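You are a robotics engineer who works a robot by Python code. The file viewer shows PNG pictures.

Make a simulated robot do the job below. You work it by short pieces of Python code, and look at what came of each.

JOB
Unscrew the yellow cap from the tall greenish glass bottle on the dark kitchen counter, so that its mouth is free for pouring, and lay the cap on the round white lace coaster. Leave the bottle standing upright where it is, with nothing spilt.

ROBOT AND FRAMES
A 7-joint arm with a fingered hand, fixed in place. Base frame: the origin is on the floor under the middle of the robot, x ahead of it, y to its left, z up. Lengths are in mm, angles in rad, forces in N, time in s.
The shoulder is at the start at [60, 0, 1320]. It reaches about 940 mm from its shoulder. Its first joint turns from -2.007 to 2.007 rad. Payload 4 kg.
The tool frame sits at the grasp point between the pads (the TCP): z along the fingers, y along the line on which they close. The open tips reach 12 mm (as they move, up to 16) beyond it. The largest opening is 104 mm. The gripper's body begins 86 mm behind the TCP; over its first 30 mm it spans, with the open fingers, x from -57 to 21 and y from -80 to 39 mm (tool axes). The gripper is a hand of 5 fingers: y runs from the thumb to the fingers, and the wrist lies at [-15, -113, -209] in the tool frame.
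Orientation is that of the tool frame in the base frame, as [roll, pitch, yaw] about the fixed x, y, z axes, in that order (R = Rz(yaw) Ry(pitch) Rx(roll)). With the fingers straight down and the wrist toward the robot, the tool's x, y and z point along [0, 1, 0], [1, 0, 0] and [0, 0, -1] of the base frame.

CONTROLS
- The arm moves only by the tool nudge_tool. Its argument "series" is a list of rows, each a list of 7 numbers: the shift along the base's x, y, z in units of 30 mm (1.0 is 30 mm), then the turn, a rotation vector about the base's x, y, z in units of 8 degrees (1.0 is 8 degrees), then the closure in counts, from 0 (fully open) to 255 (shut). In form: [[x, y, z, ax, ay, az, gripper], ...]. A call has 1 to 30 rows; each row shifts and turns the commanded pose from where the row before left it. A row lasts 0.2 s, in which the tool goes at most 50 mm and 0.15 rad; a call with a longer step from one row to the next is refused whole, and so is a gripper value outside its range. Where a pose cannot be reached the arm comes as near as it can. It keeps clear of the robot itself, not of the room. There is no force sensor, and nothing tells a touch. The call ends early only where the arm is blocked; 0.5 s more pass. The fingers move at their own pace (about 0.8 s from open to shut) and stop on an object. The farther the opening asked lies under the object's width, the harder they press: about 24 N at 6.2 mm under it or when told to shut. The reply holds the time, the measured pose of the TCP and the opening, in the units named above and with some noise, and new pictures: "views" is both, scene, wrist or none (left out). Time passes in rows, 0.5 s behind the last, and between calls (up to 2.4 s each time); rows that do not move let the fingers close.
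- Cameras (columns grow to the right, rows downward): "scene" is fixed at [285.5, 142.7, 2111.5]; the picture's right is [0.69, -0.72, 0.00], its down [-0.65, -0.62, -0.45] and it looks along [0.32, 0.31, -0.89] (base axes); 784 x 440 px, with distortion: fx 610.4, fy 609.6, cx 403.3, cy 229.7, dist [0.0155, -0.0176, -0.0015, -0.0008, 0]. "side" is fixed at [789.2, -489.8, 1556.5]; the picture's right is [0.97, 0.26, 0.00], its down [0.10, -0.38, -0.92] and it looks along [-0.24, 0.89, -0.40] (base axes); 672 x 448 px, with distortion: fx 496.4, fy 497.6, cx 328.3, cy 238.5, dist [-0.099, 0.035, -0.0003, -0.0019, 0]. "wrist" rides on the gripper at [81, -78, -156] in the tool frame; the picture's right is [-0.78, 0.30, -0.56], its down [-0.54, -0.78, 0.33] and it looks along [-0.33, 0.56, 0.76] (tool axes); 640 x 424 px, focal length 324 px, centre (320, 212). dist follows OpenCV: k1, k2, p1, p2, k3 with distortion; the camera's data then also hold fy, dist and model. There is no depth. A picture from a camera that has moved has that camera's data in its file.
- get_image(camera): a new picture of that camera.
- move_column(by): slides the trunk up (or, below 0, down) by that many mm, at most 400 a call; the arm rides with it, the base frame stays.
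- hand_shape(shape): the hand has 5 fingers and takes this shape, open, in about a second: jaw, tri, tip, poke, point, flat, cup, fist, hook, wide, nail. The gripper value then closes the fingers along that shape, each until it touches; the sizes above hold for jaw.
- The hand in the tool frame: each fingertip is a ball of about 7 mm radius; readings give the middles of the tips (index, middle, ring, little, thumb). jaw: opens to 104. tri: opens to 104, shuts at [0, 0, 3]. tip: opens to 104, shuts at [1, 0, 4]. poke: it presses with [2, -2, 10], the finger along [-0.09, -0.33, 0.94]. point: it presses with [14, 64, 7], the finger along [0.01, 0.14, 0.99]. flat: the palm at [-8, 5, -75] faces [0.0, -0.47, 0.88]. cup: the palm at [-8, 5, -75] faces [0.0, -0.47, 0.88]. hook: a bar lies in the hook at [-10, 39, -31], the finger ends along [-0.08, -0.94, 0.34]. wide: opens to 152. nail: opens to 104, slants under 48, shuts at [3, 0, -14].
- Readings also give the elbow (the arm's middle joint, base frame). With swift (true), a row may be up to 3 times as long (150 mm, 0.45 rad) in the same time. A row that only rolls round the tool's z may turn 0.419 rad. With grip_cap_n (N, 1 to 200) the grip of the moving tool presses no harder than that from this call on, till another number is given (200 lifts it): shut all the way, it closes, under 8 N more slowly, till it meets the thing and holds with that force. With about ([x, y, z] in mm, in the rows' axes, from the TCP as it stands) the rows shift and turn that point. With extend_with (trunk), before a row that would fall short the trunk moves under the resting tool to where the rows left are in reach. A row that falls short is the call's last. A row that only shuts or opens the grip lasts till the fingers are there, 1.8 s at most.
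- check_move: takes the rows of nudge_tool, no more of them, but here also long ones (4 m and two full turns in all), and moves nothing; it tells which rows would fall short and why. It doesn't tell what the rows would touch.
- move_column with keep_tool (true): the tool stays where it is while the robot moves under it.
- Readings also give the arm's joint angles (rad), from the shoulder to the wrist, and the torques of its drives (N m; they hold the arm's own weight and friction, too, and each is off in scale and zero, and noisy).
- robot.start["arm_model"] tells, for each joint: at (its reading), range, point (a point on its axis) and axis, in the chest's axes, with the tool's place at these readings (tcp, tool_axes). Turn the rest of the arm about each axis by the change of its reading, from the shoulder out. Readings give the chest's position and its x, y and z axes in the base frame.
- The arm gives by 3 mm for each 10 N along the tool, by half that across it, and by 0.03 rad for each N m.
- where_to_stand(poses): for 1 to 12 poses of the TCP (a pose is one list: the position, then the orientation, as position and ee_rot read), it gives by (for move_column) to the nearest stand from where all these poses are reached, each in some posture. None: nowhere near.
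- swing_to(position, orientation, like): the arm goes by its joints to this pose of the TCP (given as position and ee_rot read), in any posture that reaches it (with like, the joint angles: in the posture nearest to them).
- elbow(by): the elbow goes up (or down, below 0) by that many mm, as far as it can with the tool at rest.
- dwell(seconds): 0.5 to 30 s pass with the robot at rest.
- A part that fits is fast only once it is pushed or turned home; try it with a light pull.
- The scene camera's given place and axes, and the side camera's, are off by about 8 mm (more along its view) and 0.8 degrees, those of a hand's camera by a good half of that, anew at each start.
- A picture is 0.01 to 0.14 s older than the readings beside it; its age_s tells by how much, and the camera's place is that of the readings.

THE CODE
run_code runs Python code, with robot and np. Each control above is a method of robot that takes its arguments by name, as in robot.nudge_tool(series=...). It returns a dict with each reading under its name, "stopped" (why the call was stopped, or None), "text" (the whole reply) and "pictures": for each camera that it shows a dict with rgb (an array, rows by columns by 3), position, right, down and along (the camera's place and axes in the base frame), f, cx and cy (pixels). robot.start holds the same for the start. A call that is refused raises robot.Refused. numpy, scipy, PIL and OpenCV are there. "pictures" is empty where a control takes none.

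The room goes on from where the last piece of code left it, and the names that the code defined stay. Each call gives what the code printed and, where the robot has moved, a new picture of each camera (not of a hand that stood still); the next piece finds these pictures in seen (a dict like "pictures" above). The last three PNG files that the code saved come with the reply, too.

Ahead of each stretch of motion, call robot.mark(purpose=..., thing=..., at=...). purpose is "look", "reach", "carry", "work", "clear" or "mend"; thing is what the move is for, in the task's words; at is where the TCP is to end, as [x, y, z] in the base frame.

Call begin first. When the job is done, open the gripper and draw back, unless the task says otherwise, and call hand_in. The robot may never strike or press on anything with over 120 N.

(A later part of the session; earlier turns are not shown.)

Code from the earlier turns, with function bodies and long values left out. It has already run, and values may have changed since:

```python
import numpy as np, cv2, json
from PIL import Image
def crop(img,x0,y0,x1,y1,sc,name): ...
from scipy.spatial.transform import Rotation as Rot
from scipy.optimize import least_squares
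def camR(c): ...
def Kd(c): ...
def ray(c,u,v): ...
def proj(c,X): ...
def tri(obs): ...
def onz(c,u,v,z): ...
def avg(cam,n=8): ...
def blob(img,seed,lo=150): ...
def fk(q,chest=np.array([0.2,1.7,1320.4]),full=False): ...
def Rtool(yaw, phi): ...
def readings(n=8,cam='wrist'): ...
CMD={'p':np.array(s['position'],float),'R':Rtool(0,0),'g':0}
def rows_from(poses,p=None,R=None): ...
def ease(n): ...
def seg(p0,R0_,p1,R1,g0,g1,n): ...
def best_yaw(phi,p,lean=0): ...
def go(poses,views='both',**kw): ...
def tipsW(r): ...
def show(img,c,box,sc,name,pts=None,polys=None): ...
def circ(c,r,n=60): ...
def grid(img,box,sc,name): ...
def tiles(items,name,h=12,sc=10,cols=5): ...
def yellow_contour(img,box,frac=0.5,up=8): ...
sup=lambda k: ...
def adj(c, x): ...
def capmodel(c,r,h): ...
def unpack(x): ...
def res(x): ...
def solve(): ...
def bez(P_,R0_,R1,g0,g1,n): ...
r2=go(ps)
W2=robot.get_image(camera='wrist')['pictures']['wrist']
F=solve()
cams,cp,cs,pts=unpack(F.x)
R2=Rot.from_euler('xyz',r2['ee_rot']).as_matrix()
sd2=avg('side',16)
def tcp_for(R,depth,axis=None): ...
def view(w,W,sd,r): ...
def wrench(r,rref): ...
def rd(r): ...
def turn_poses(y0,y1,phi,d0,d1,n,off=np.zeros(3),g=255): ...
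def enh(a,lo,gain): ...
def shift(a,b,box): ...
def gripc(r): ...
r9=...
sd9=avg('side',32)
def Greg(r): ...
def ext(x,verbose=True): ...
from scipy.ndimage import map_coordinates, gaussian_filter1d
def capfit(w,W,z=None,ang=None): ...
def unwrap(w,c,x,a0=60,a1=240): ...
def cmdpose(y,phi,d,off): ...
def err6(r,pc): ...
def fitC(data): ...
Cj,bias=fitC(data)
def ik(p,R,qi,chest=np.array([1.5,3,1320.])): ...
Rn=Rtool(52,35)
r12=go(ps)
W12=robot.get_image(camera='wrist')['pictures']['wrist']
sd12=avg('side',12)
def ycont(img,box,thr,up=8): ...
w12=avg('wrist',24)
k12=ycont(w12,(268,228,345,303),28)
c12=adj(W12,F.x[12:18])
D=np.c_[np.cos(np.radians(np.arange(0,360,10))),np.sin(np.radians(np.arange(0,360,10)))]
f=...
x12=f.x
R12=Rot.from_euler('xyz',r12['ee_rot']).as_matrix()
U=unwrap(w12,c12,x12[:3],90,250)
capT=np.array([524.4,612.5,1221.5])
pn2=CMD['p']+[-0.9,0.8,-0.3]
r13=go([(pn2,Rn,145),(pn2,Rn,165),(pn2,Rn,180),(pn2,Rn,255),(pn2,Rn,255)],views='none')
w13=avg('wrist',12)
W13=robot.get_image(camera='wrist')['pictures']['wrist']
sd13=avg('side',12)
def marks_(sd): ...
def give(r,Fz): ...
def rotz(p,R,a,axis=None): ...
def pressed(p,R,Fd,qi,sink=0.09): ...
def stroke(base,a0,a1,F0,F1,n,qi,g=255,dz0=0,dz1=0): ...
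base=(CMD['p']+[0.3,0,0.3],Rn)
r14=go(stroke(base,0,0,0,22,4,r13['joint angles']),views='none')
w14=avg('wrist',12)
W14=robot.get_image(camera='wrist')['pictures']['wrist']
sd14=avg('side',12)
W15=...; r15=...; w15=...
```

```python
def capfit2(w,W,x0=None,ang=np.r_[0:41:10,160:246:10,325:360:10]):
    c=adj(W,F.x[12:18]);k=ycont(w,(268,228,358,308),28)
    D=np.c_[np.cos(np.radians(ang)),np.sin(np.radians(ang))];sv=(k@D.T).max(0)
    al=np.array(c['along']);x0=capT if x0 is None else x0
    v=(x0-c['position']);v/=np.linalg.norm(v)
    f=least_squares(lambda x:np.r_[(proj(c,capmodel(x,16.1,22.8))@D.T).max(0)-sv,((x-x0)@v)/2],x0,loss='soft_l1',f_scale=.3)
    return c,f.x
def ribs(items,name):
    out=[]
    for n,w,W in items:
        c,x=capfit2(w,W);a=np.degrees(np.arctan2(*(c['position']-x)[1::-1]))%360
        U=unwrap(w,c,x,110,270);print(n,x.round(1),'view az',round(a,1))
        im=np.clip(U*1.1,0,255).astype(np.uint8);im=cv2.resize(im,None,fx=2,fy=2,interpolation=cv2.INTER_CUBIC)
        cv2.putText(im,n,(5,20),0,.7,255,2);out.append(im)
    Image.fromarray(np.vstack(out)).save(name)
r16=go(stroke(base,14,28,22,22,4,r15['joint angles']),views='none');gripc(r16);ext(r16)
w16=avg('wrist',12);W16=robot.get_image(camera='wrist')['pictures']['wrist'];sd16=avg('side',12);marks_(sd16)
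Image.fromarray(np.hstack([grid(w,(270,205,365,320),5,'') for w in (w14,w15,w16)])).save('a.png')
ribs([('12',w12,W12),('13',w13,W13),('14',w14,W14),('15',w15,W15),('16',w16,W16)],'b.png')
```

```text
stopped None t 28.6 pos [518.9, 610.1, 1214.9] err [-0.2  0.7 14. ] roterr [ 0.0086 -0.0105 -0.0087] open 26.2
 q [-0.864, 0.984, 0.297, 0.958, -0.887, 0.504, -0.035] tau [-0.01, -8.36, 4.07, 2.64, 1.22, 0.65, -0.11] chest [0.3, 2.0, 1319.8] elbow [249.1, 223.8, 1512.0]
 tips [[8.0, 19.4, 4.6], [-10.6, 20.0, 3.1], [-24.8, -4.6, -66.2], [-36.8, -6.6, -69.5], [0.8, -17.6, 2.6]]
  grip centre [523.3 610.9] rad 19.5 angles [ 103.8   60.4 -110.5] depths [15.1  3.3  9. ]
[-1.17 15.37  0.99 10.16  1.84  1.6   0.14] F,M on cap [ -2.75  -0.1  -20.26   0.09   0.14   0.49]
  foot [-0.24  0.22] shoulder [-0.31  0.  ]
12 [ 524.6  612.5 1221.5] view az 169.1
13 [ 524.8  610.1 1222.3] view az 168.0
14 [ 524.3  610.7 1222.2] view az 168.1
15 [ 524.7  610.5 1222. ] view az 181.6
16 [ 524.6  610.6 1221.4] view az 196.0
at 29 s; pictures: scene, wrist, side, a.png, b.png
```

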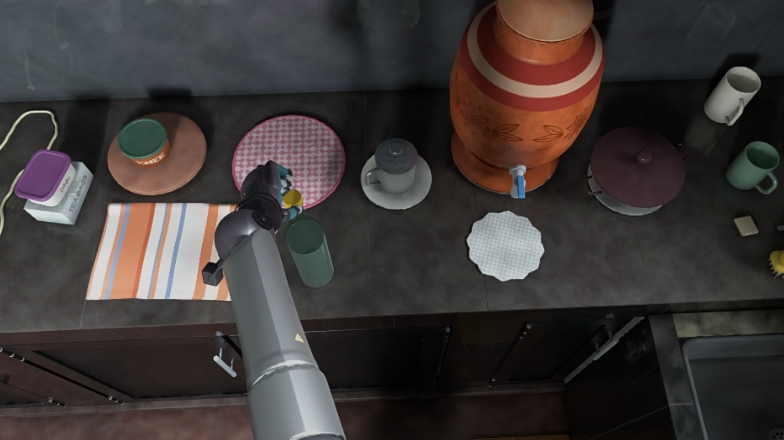

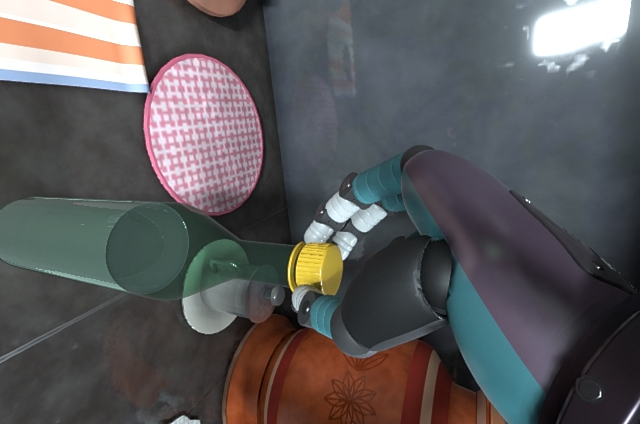

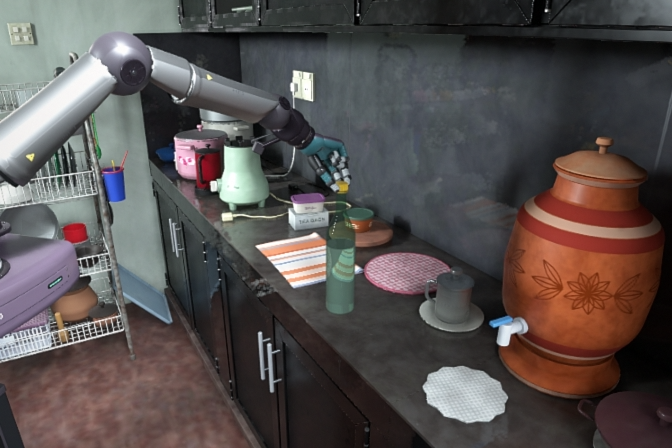

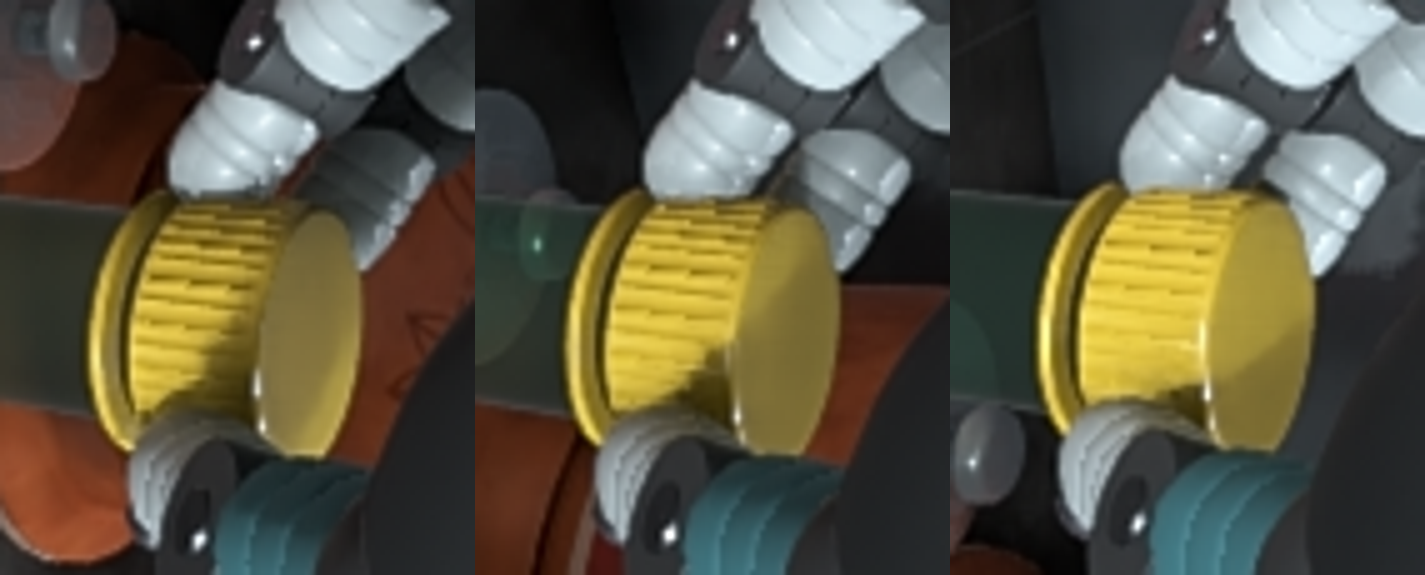

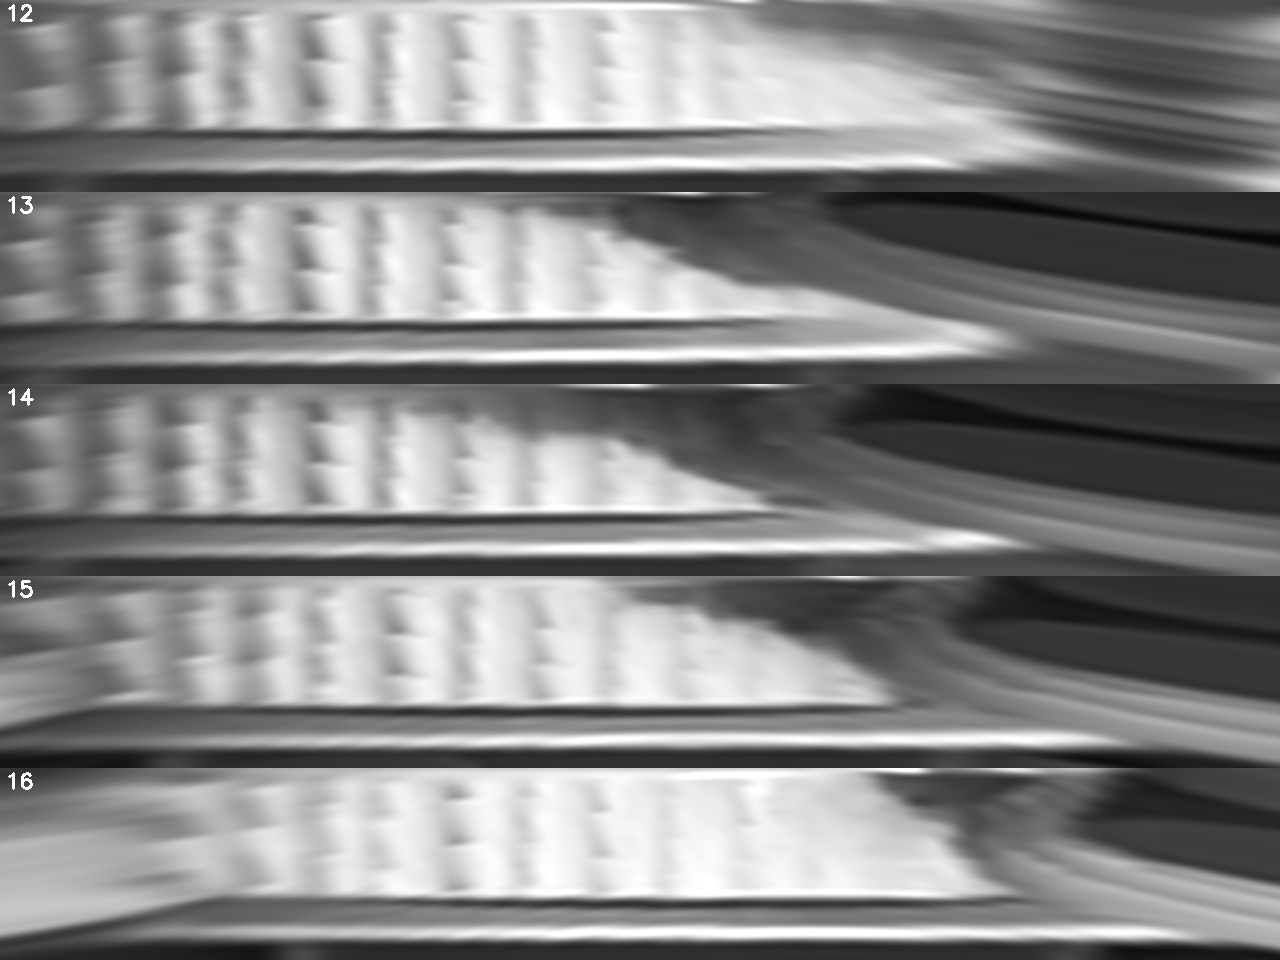

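```python
def gap(w,W,x0=None):
    c,x=capfit2(w,W,x0);a=np.degrees(np.arctan2(*(c['position']-x)[1::-1]))%360
    A=np.radians(np.arange(a-35,a+10,.5));Z=np.arange(10,36,.05)
    X=np.stack(np.broadcast_arrays(x[0]+16.1*np.cos(A)[None],x[1]+16.1*np.sin(A)[None],x[2]-Z[:,None]),-1).reshape(-1,3)
    uv=proj(c,X);g=w[...,:2].astype(float).mean(2)
    pr=map_coordinates(g,[uv[:,1],uv[:,0]],order=3).reshape(len(Z),len(A)).mean(1)
    d=gaussian_filter1d(pr,4,order=1)
    from scipy.signal import find_peaks
    pk,_=find_peaks(-d,height=0.25*(-d).max())
    def sub(i): return Z[i]+.05*.5*(d[i-1]-d[i+1])/(d[i-1]-2*d[i]+d[i+1])
    e=[round(sub(i),2) for i in pk];el=np.degrees(np.arctan2(c['position'][2]-x[2],np.linalg.norm(c['position'][:2]-x[:2])))
    return e,round(e[-1]-e[0],2),round(el,1)
w16=avg('wrist',32)
for n,w,W in [('12',w12,W12),('13',w13,W13),('14',w14,W14),('15',w15,W15),('16',w16,W16)]: print(n,gap(w,W))
def loc(a):
    a=a.astype(np.float32).mean(2);h=a-cv2.GaussianBlur(a,(0,0),4);return np.clip(128+h*22,0,255).astype(np.uint8)
Image.fromarray(np.vstack([cv2.resize(loc(w)[192:305,0:345],None,fx=3.6,fy=3.6,interpolation=cv2.INTER_CUBIC) for w in (w14,w15,w16)])).save('a.png')
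for x in (r13,r14,r15,r16): print(Greg(x)[1][4:].round(3))
```

```text
12 ([np.float64(16.14), np.float64(21.28)], np.float64(5.14), np.float64(24.4))
13 ([np.float64(16.07), np.float64(21.23)], np.float64(5.16), np.float64(24.2))
14 ([np.float64(16.2), np.float64(21.32)], np.float64(5.12), np.float64(22.9))
15 ([np.float64(16.17), np.float64(21.26)], np.float64(5.09), np.float64(22.8))
16 ([np.float64(16.16), np.float64(21.28)], np.float64(5.12), np.float64(23.1))
[[-0.154  0.049 -0.126  0.434  0.882 -0.186]
 [-0.017 -0.232 -0.045 -0.683  0.187 -0.706]
 [-0.019  0.031 -0.013  0.73   0.196 -0.655]]
[[-0.155  0.049 -0.126  0.433  0.882 -0.189]
 [-0.017 -0.232 -0.044 -0.685  0.185 -0.705]
 [-0.019  0.031 -0.013  0.729  0.192 -0.657]]
[[-0.139  0.034 -0.1    0.421  0.86  -0.29 ]
 [ 0.014 -0.229 -0.062 -0.734  0.135 -0.666]
 [-0.026  0.025 -0.013  0.663  0.353 -0.66 ]]
[[-0.124  0.033 -0.069  0.41   0.85  -0.331]
 [ 0.018 -0.217 -0.097 -0.815  0.178 -0.552]
 [-0.031  0.018 -0.013  0.557  0.504 -0.66 ]]
at 29 s; pictures: a.png
```

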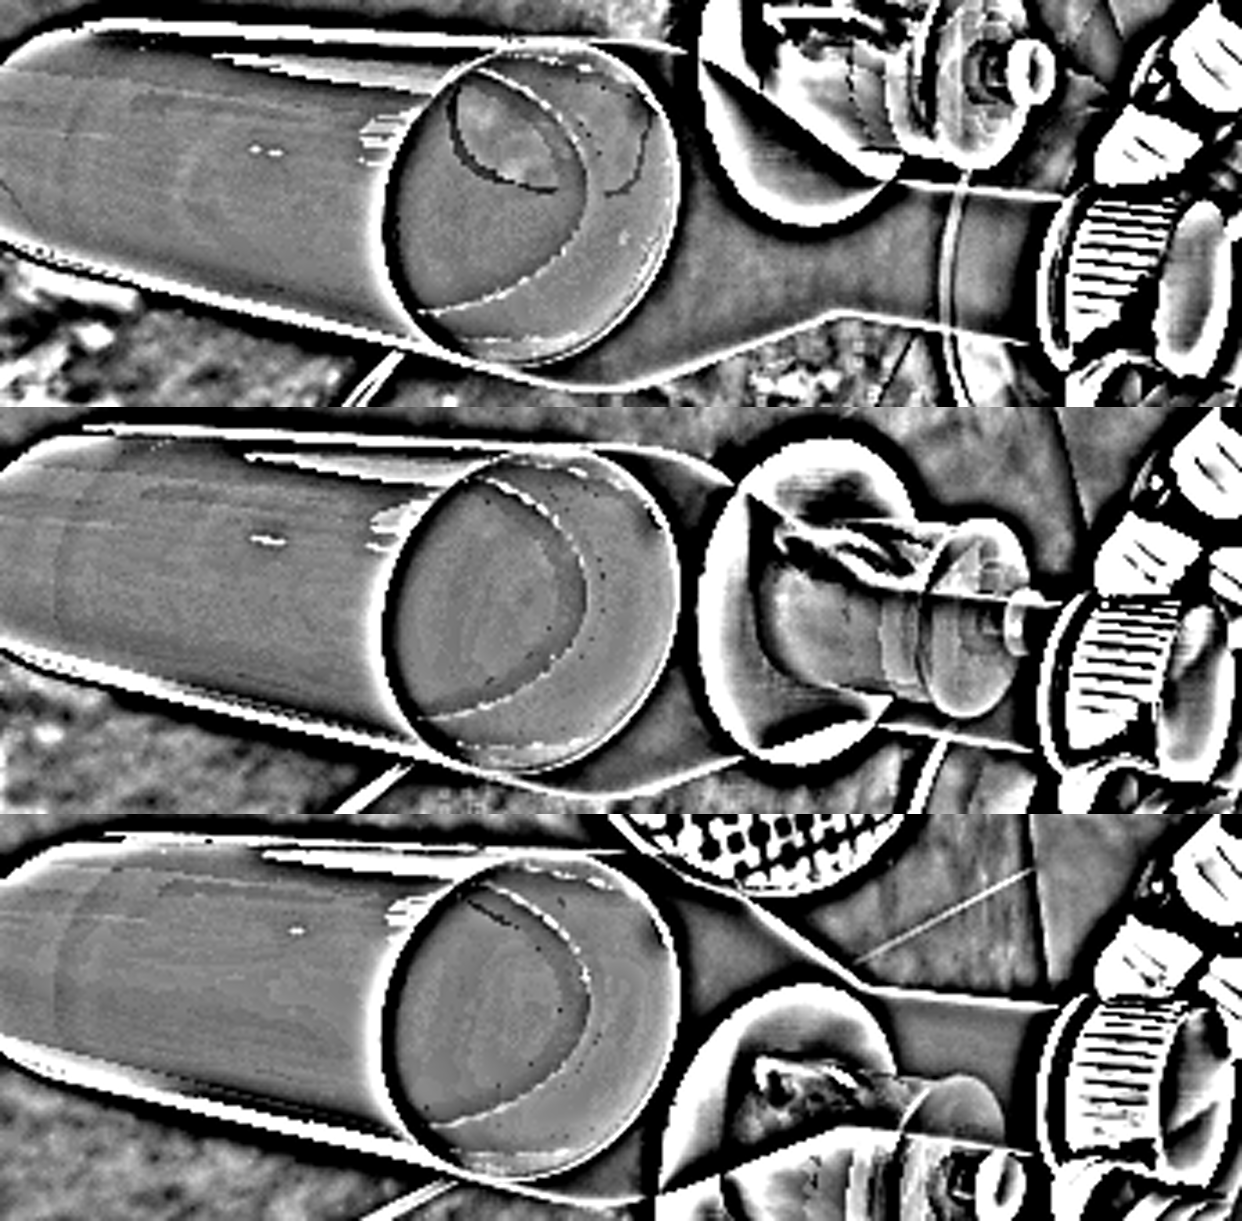

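```python
def Rfull(yaw,phi,beta):
    return Rtool(yaw,phi)@Rot.from_euler('x',-beta,degrees=True).as_matrix()
print((Rfull(0,0,48).T@[0,0,-1]).round(2))
VP=np.array([-16,17,-66.])
def palm_pose(psi,beta,h,V=None,axis=None):
    V=VP if V is None else V;a=capT if axis is None else axis
    R=Rfull(psi,0,beta);return a+[0,0,h]-R@V,R
qc=np.array(r16['joint angles'])
for psi in [10,20,35,50,65,80,95]:
    p,R=palm_pose(psi,48,0)
    q=ik(p,R,np.array([-0.9,0.95,0.0,1.2,0,-0.6,1.5]));_,_,P_,A_=fk(q,full=True)
    J=np.array([np.r_[np.cross(a,(capT-o)/1000),a] for a,o in zip(A_,P_)])
    print(psi,p.round(),q.round(2),'elbow',P_[3].round(),'wrist',P_[5].round(),'tau60',(J[:,2]*-60).round(1),'give',(J.T@(Cj*(J[:,2]*-60))*1000).round(0))
```

```text
[ 0.   -0.74  0.67]
10 [ 559.  635. 1165.] [-1.09  1.34  0.11  0.78  1.21 -1.05 -0.99] elbow [ 218.  301. 1401.] wrist [ 332.  579. 1221.] tau60 [ 0.1 45.5  7.4 24.7  8.5  6.4 -0. ] give [ -2.  -5. -44. -45.  40.  -0.]
20 [ 554.  640. 1165.] [-1.07  1.26  0.06  0.95  1.04 -0.9  -0.81] elbow [ 221.  291. 1428.] wrist [ 341.  546. 1221.] tau60 [ 0.1 45.7  6.3 25.5  6.7  8.1  0. ] give [ -3.  -5. -45. -47.  40.   1.]
35 [ 546.  647. 1165.] [-1.04  1.19 -0.03  1.11  0.65 -0.73 -0.45] elbow [ 224.  279. 1453.] wrist [ 364.  501. 1221.] tau60 [ 0.1 45.8  5.  26.4  3.4 10.6  0. ] give [ -3.  -4. -45. -52.  41.   2.]
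50 [ 536.  652. 1165.] [-0.99  1.16 -0.08  1.18  0.12 -0.67 -0.02] elbow [ 237.  266. 1461.] wrist [ 398.  463. 1221.] tau60 [ 0.1 46.   2.7 26.8  0.2 11.7  0.1] give [ -3.  -5. -46. -57.  40.  -0.]
65 [ 526.  653. 1165.] [-0.9   1.17 -0.09  1.15 -0.42 -0.72  0.38] elbow [ 260.  252. 1458.] wrist [ 440.  436. 1221.] tau60 [ 0.1 46.1 -0.9 26.7 -2.8 10.9  0.1] give [ -3.  -5. -46. -57.  38.  -2.]
80 [ 515.  652. 1165.] [-0.83  1.22 -0.1   1.03 -0.86 -0.85  0.71] elbow [ 283.  241. 1440.] wrist [ 488.  421. 1221.] tau60 [ 0.1 45.9 -4.1 25.9 -5.7  8.9  0.1] give [ -3.  -4. -45. -54.  35.  -2.]
95 [ 505.  649. 1165.] [-0.77  1.33 -0.13  0.81 -1.18 -1.04  0.97] elbow [ 304.  236. 1405.] wrist [ 539.  418. 1221.] tau60 [ 0.1 45.6 -6.8 24.8 -8.3  6.6  0.1] give [ -4.  -4. -45. -51.  33.   0.]
at 29 s; pictures: none, as the robot has not moved
```

```python
pu,Ru=rotz(*base,28)
pb=capT+[-8,-8,52];Rb=Rfull(66,16,16)
robot.mark(purpose='clear',thing='yellow cap',at=[float(a) for a in pb])
ps=stroke(base,28,28,22,2,3,r16['joint angles'],dz1=-2.5)
pl,Rl,_=ps[-1]
ps+=[(pl+[0,0,1],Rl,185),(pl+[0,0,1],Rl,155),(pl+[0,0,2],Rl,125)]
ps+=bez([pl+[0,0,2],pl+[0,0,30],pb],Rl,Rb,110,0,6)
print(robot.check_move(series=rows_from(ps))['text'])
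r17=go(ps,views='none')
r18=robot.hand_shape(shape='cup');rd(r18)
sd18=avg('side',12);sc18=avg('scene',8);w18=avg('wrist',8);marks_(sd18)
Image.fromarray(grid(sd18,(260,80,400,220),7,'')).save('a.png')
```

```text
every row is in reach
fingertips at the last pose, as now bent (base frame): [[517.0, 625.0, 1274.0], [532.0, 618.0, 1280.0], [513.0, 581.0, 1341.0], [522.0, 574.0, 1348.0], [510.0, 588.0, 1267.0]]
stopped None t 32.3 pos [516.5, 604.6, 1275.2] err [0.1 0.1 1.7] roterr [-0.0022  0.0013  0.0006] open 98.0
 q [-0.684, 0.846, 0.435, 1.1, -0.696, 0.332, 0.079] tau [1.28, -21.41, 5.2, -7.62, -0.03, -1.13, -0.27] chest [1.2, 3.1, 1318.6] elbow [262.2, 168.3, 1549.5]
 tips [[9.3, 57.7, 3.0], [-8.8, 59.1, 3.9], [-25.1, -6.0, -55.9], [-36.3, -9.4, -62.2], [-0.5, -59.4, 2.2]]
t 33.2 pos [516.6, 604.7, 1275.0] err [0.2 0.2 1.5] roterr [-0.0014  0.0031  0.0026] open 50.9
 q [-0.684, 0.846, 0.436, 1.1, -0.696, 0.332, 0.077] tau [1.19, -22.41, 4.99, -6.92, -0.06, -1.27, -0.17] chest [1.3, 3.2, 1318.6]
 tips [[18.4, 93.9, -23.1], [-10.4, 105.8, -19.9], [-37.2, 96.2, -21.4], [-64.9, 68.3, -30.5], [56.0, 37.0, -32.6]]
  foot [-0.27 -0.03] shoulder [-0.21 -0.02]
at 33 s; pictures: scene, wrist, side, a.png
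```

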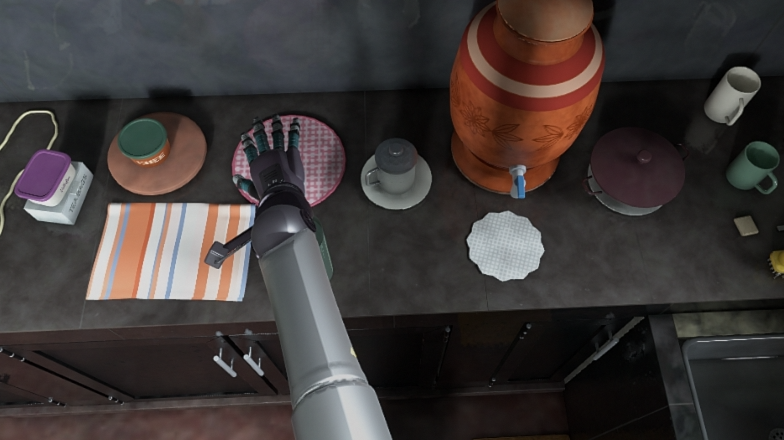

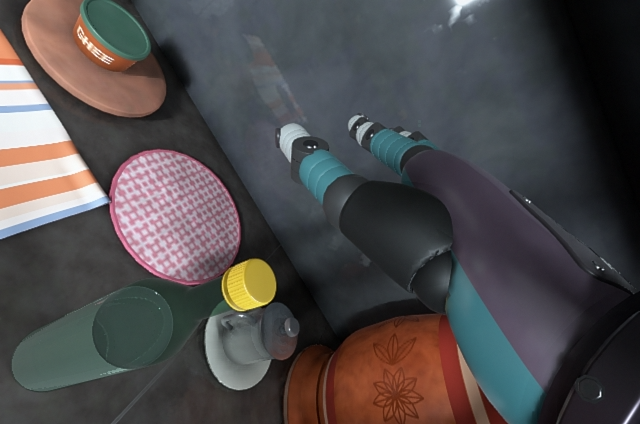

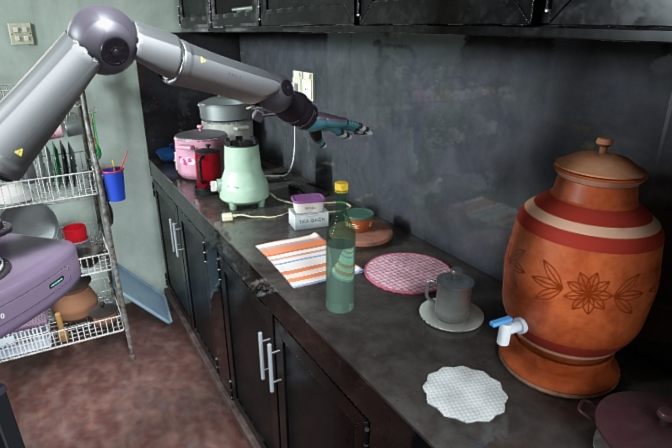

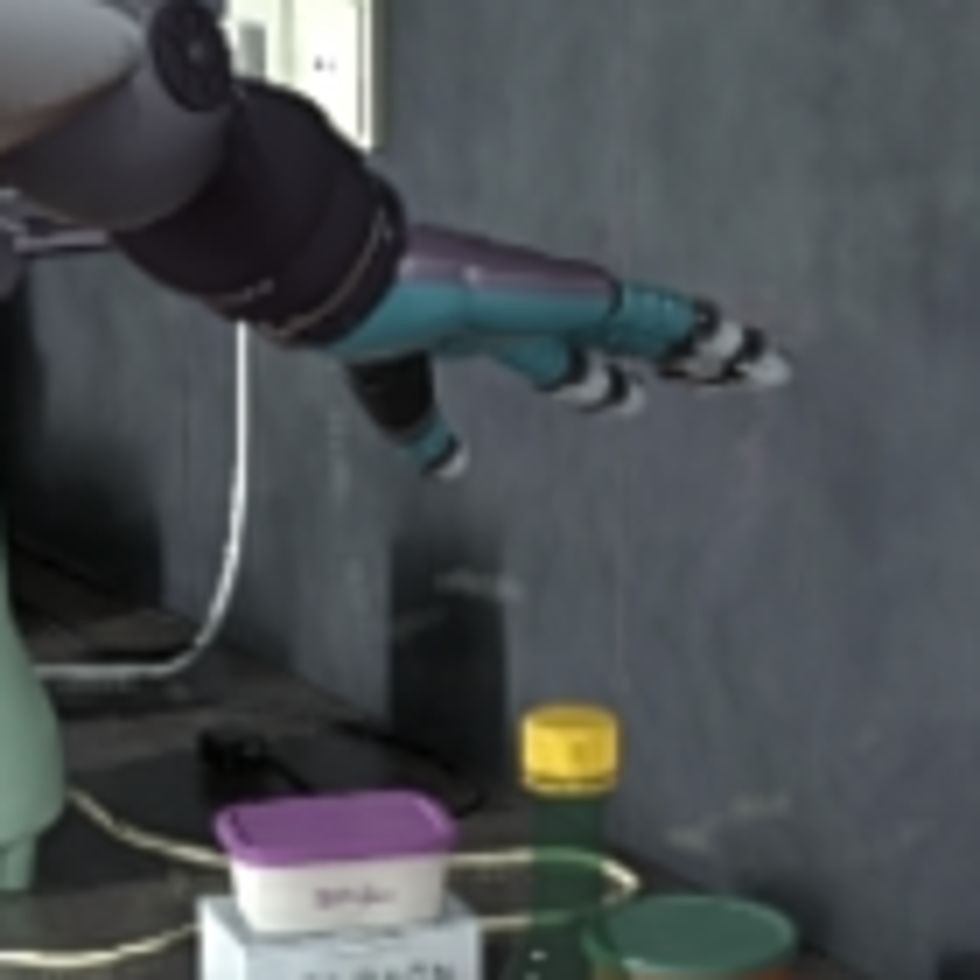

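```python
capT=np.array([523.8,611.8,1221.5])
ph,Rh=palm_pose(28,48,65)
qa=np.array(r18['joint angles']);qh=ik(ph,Rh,np.array([-0.95,1.1,0.2,1.05,0.7,-0.75,-0.5]));print(qh.round(2))
ch=np.array([1.3,3.2,1319.]);pa,Ra=fk(qa,ch);pe,Re=fk(qh,ch)
ps=[]
for t in ease(10):
    p,R=fk(qa+(qh-qa)*t,ch);p=p+(CMD['p']-pa)*(1-t)+(ph-pe)*t
    R=Rot.from_rotvec(Rot.from_matrix(CMD['R']@Ra.T).as_rotvec()*(1-t)+Rot.from_matrix(Rh@Re.T).as_rotvec()*t).as_matrix()@Rot.from_matrix(R).as_matrix()
    ps.append((p,R,130*t));print((p+R@VP-capT).round())
rw=np.array(rows_from(ps));print(np.linalg.norm(rw[:,3:6],axis=1).max()*np.radians(8))
print(robot.check_move(series=rows_from(ps))['text'])
robot.mark(purpose='reach',thing='yellow cap',at=[float(a) for a in palm_pose(28,48,0)[0]])
r19=go(ps,views='none');ext(r19)
sd19=avg('side',16);sc19=avg('scene',12);w19=avg('wrist',12);W19=robot.get_image(camera='wrist')['pictures']['wrist']
Image.fromarray(grid(sd19,(280,120,400,220),9,'')).save('a.png')
Image.fromarray(grid(sc19,(230,120,350,240),8,'')).save('b.png')
```

```text
[-0.96  1.09  0.2   1.09  0.84 -0.81 -0.8 ]
[-20.   5. 119.]
[-30.  21. 117.]
[-38.  36. 117.]
[-40.  48. 117.]
[-37.  53. 115.]
[-29.  50. 110.]
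[-18.  41. 100.]
[-9. 27. 88.]
[-3. 12. 75.]
[ 0.  0. 65.]
0.13692623172771104
every row is in reach
fingertips at the last pose, as now bent (base frame): [[581.0, 681.0, 1316.0], [603.0, 660.0, 1326.0], [609.0, 632.0, 1318.0], [599.0, 596.0, 1310.0], [524.0, 692.0, 1282.0]]
stopped None t 36.0 pos [548.8, 643.8, 1230.3] err [-0.8  0.2  0.6] roterr [-0.0019  0.0014 -0.0005] open 29.0
 q [-1.497, 1.281, -0.939, 1.108, 1.358, -0.321, -0.34] tau [0.46, -22.32, -4.32, -4.36, -0.14, -1.53, -0.23] chest [-0.7, 3.6, 1320.8] elbow [81.4, 334.3, 1421.3]
 tips [[17.4, 84.4, -12.8], [-8.4, 93.1, -7.0], [-35.8, 85.0, -12.4], [-60.8, 65.5, -27.2], [52.8, 41.5, -34.5]]
[-0.71  0.8   0.08 -0.1   0.24  0.07  0.05] F,M on cap [-0.38  1.65 -0.83 -0.06 -0.01 -0.71]
at 36 s; pictures: scene, wrist, side, a.png, b.png
```

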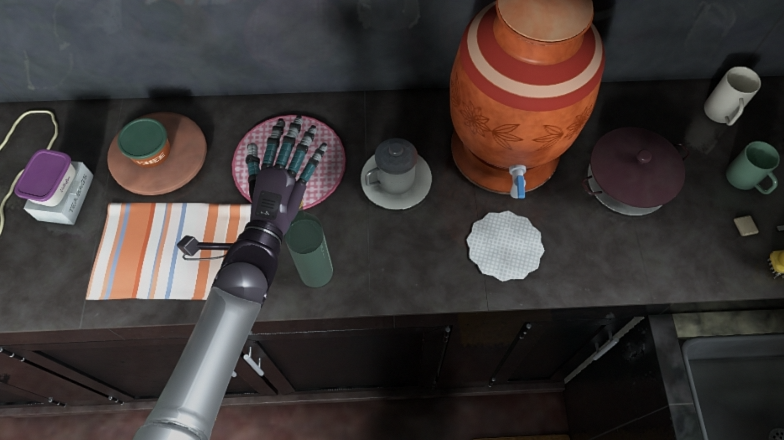

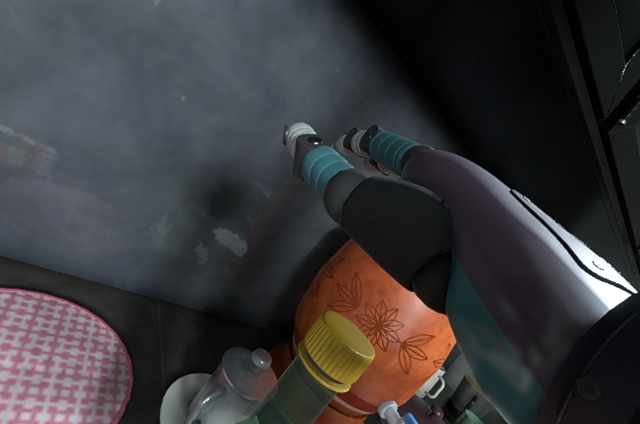

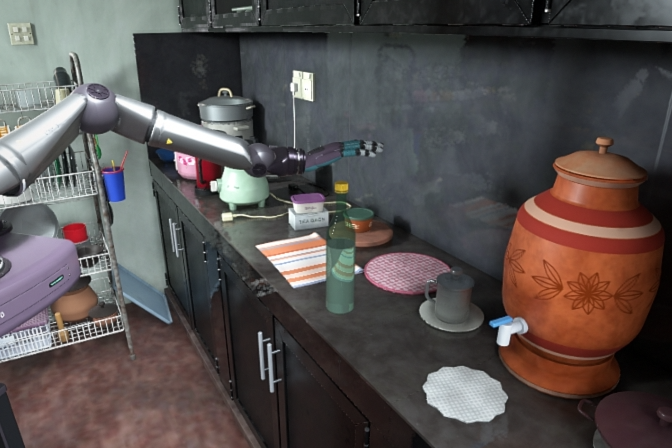

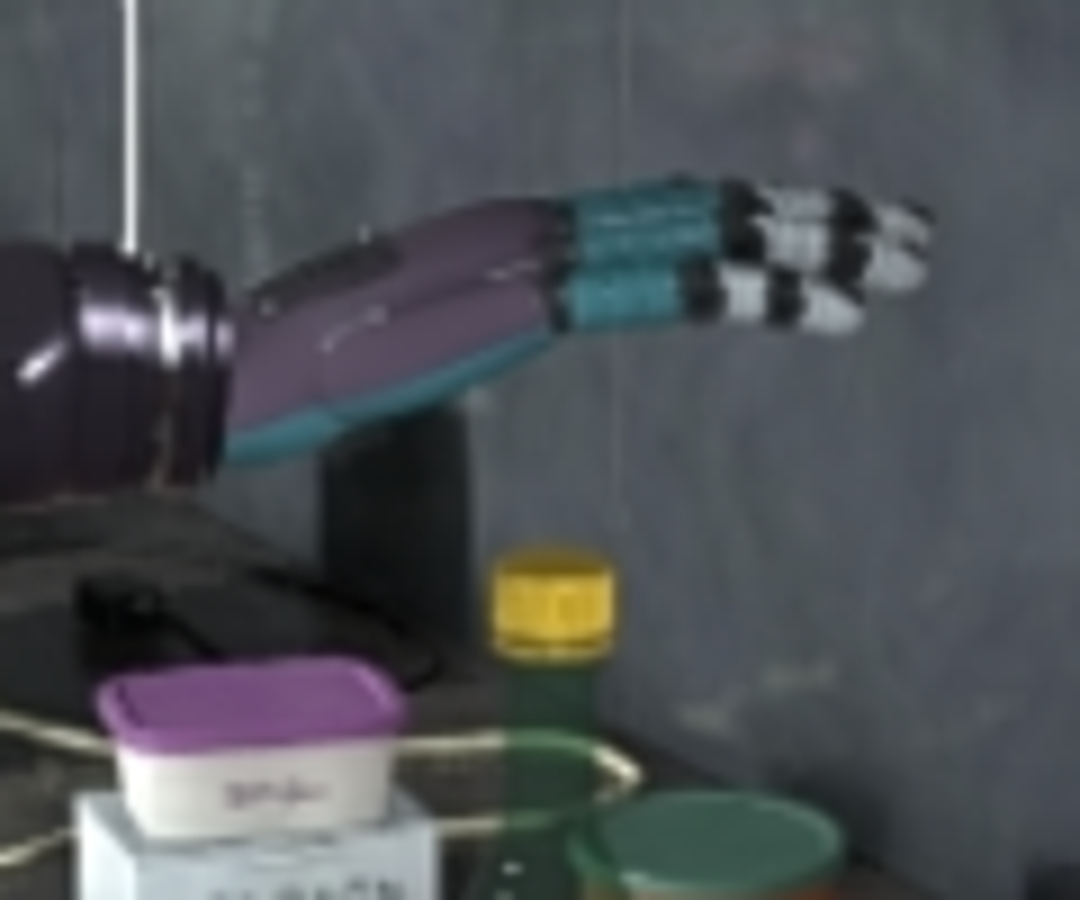

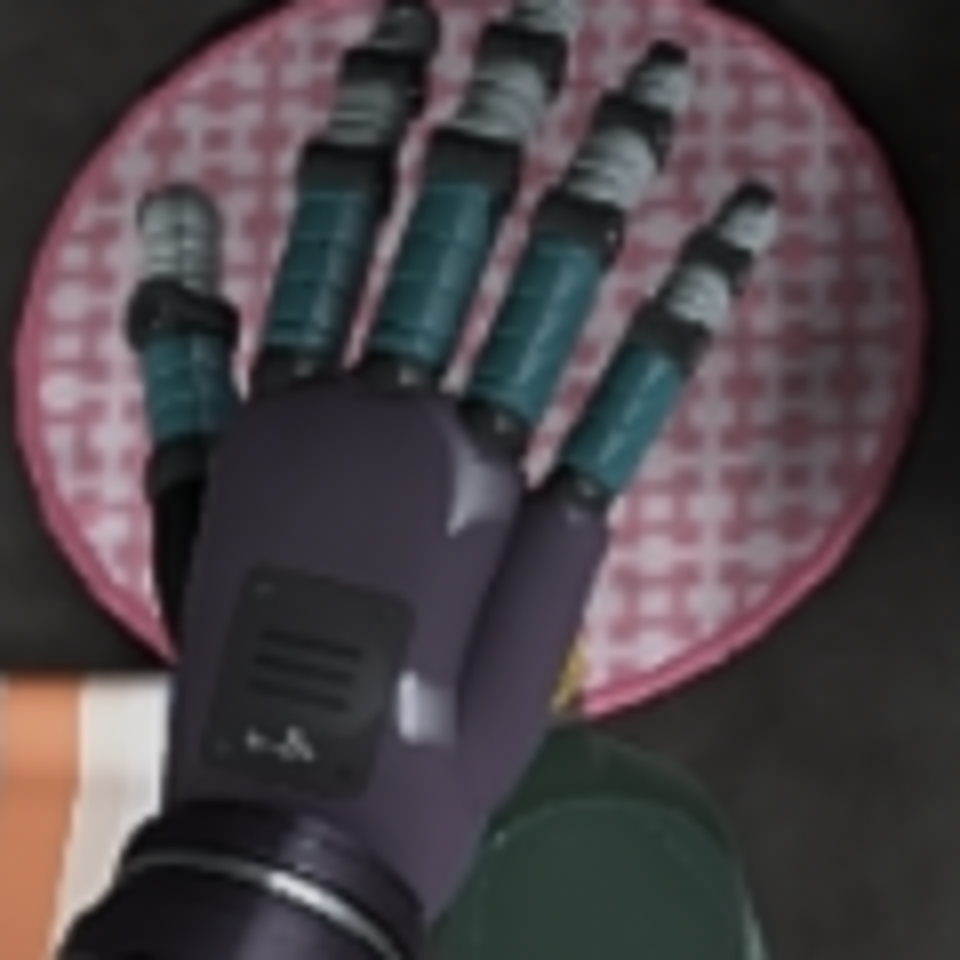

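```python
R19=Rot.from_euler('xyz',r19['ee_rot']).as_matrix();p19=np.array(r19['position'])
sc_=lambda u,v:(230+u/8-.5,120+v/8-.5);sd_=lambda u,v:(280+u/9-.5,120+v/9-.5)
for n,a,b in [('lMCP',(580,490),(558,300)),('lPIP',(668,335),(700,290)),('lDIP',(715,258),(785,298)),('ltip',(750,210),(838,310)),('rMCP',(497,428),(562,243)),('rPIP',(578,222),(742,237)),('rDIP',(635,120),(848,250)),('rtip',(662,72),(903,268)),('mMCP',(402,372),(555,212)),('mPIP',(473,160),(738,205)),('mDIP',(520,48),(848,212))]:
    X,e=tri([(cams['sc'],*sc_(*a)),(cams['sd'],*sd_(*b))]);print(n,(R19.T@(X-p19)).round(1),e,(X-capT).round(1))
T=tipsW(r19)
def tl(P_): return np.array(P_,float)@R19.T+p19
n_=np.array([0,-.47,.88]);t_=np.array([0,.88,.47])
pal=[tl([np.array([x,5,-75])+t_*a for x,a in [(-57,-60),(-57,20),(21,20),(21,-60)]]),tl([[-16,17,-66],[-16,17,-65]])]
show(sd19,cams['sd'],(280,120,400,220),9,'a.png',pts=T,polys=pal)
show(sc19,cams['sc'],(230,110,350,240),8,'b.png',pts=T,polys=pal)
show(w19,adj(W19,F.x[12:18]),(270,100,600,424),3,'c.png',pts=T[[0,1,4]],polys=pal+[circ(capT,16.1)])
```

```text
lMCP [-50.8  22.5 -81.3] [0.1, 0.1] [  8.9 -34.   80.1]
lPIP [-57.   48.3 -56.6] [0.7, 0.7] [ 43.2 -22.8  82.6]
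lDIP [-59.5  60.6 -39.2] [0.3, 0.3] [ 63.1 -15.1  80.1]
ltip [-61.8  67.6 -27. ] [0.8, 0.8] [ 76.3 -10.6  77.1]
rMCP [-34.5  33.2 -84.9] [0.6, 0.6] [  5.2 -17.5  90.4]
rPIP [-34.3  65.1 -49.1] [0.1, 0.1] [47.5  5.2 90. ]
rDIP [-36.1  80.9 -25.5] [0.0, 0.0] [73.1 16.8 85.9]
rtip [-35.8  87.3 -10.5] [0.3, 0.3] [86.6 24.3 80.6]
mMCP [-14.3  38.8 -84.3] [0.3, 0.3] [-0.6  2.3 94.2]
mPIP [-11.   71.6 -46.7] [0.3, 0.3] [42.  28.6 93.2]
mDIP [ -9.9  89.3 -22. ] [0.1, 0.1] [68.1 43.7 89.8]
at 36 s; pictures: a.png, b.png, c.png
```

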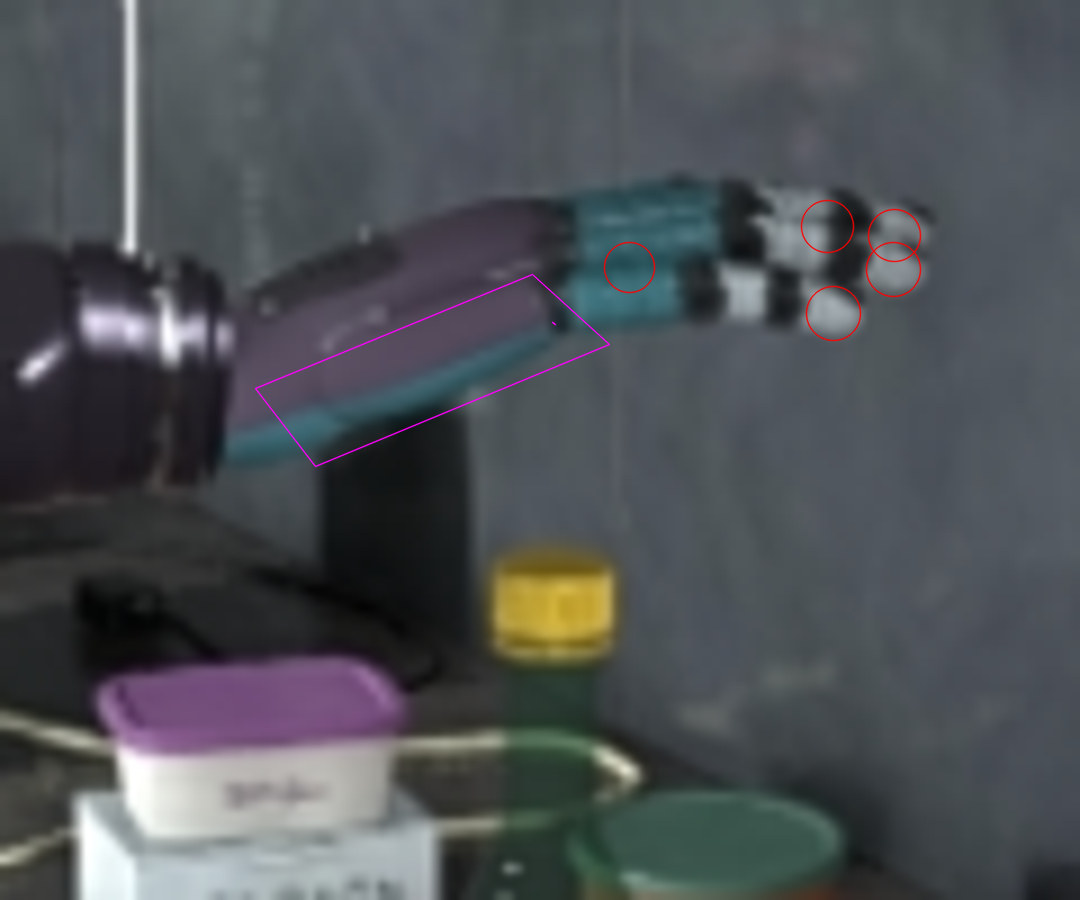

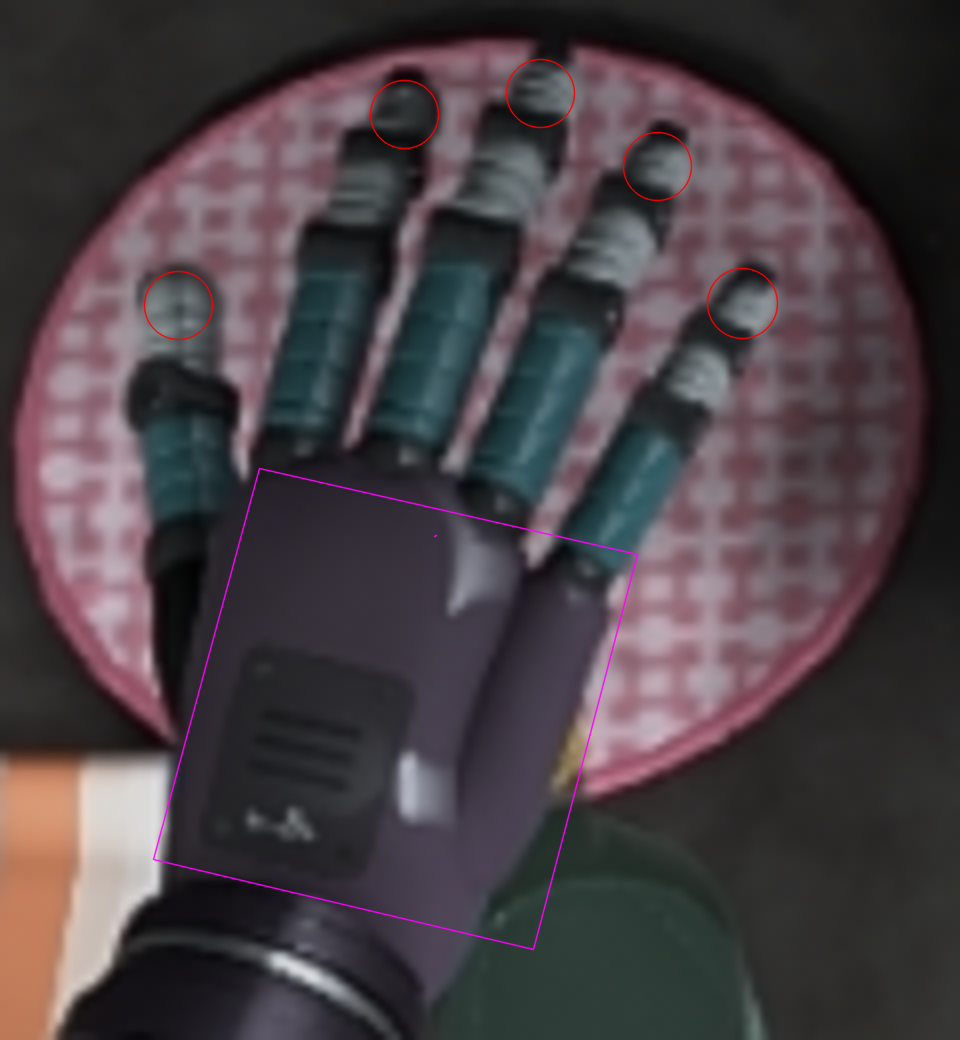

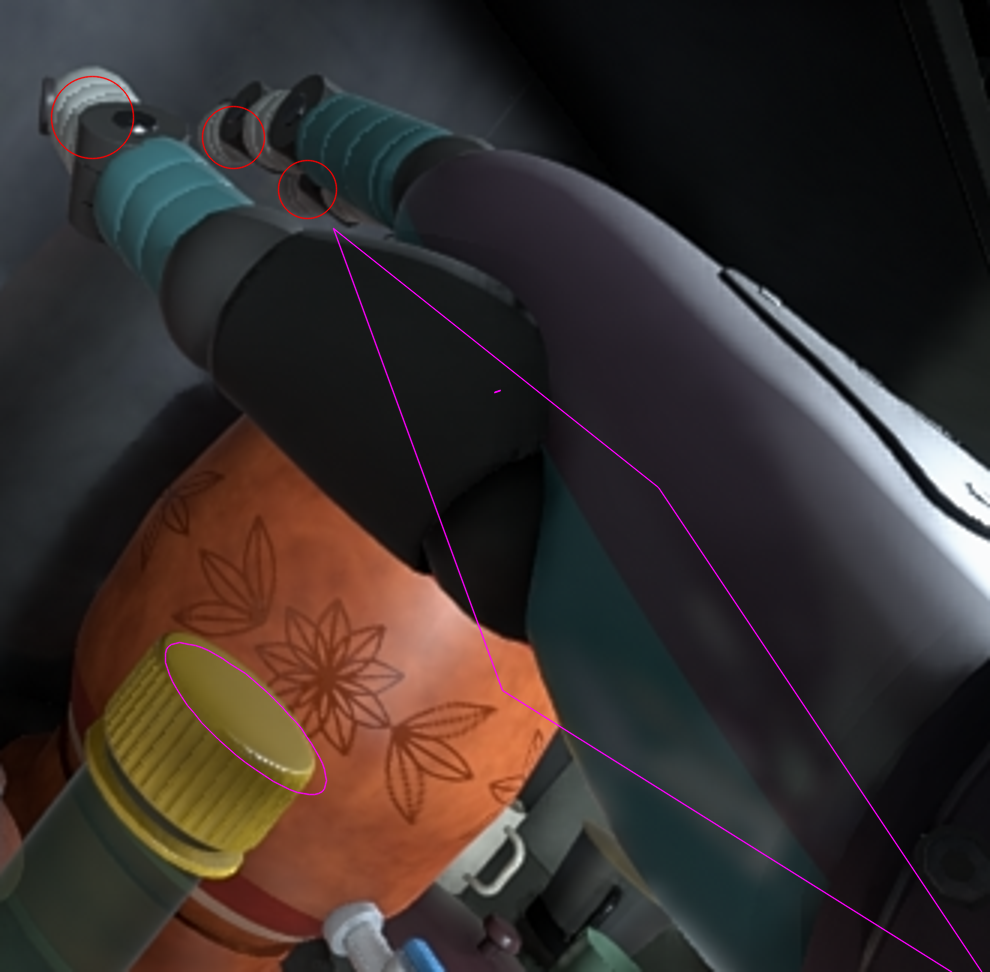

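```python
def palm_over(img,r,box,sc,name,c=None):
    R=Rot.from_euler('xyz',r['ee_rot']).as_matrix();p=np.array(r['position'])
    tl=lambda P_:np.array(P_,float)@R.T+p
    pl=[tl([np.array([x,5,-75])+t_*a for x,a in [(-40,-50),(-40,20),(12,20),(12,-50)]])]
    show(img,c or cams['sd'],box,sc,name,pts=tl([[-14,36,-80],[5,33,-80],[-33,31,-81],[-50,21,-79]]),polys=pl)
palm_over(sd18,r18,(295,100,380,155),13,'a.png')
palm_over(sd12,r12,(290,115,375,195),11,'b.png')
palm_over(sd9,r9,(305,125,380,200),11,'c.png')
```

```text
at 36 s; pictures: a.png, b.png, c.png
```

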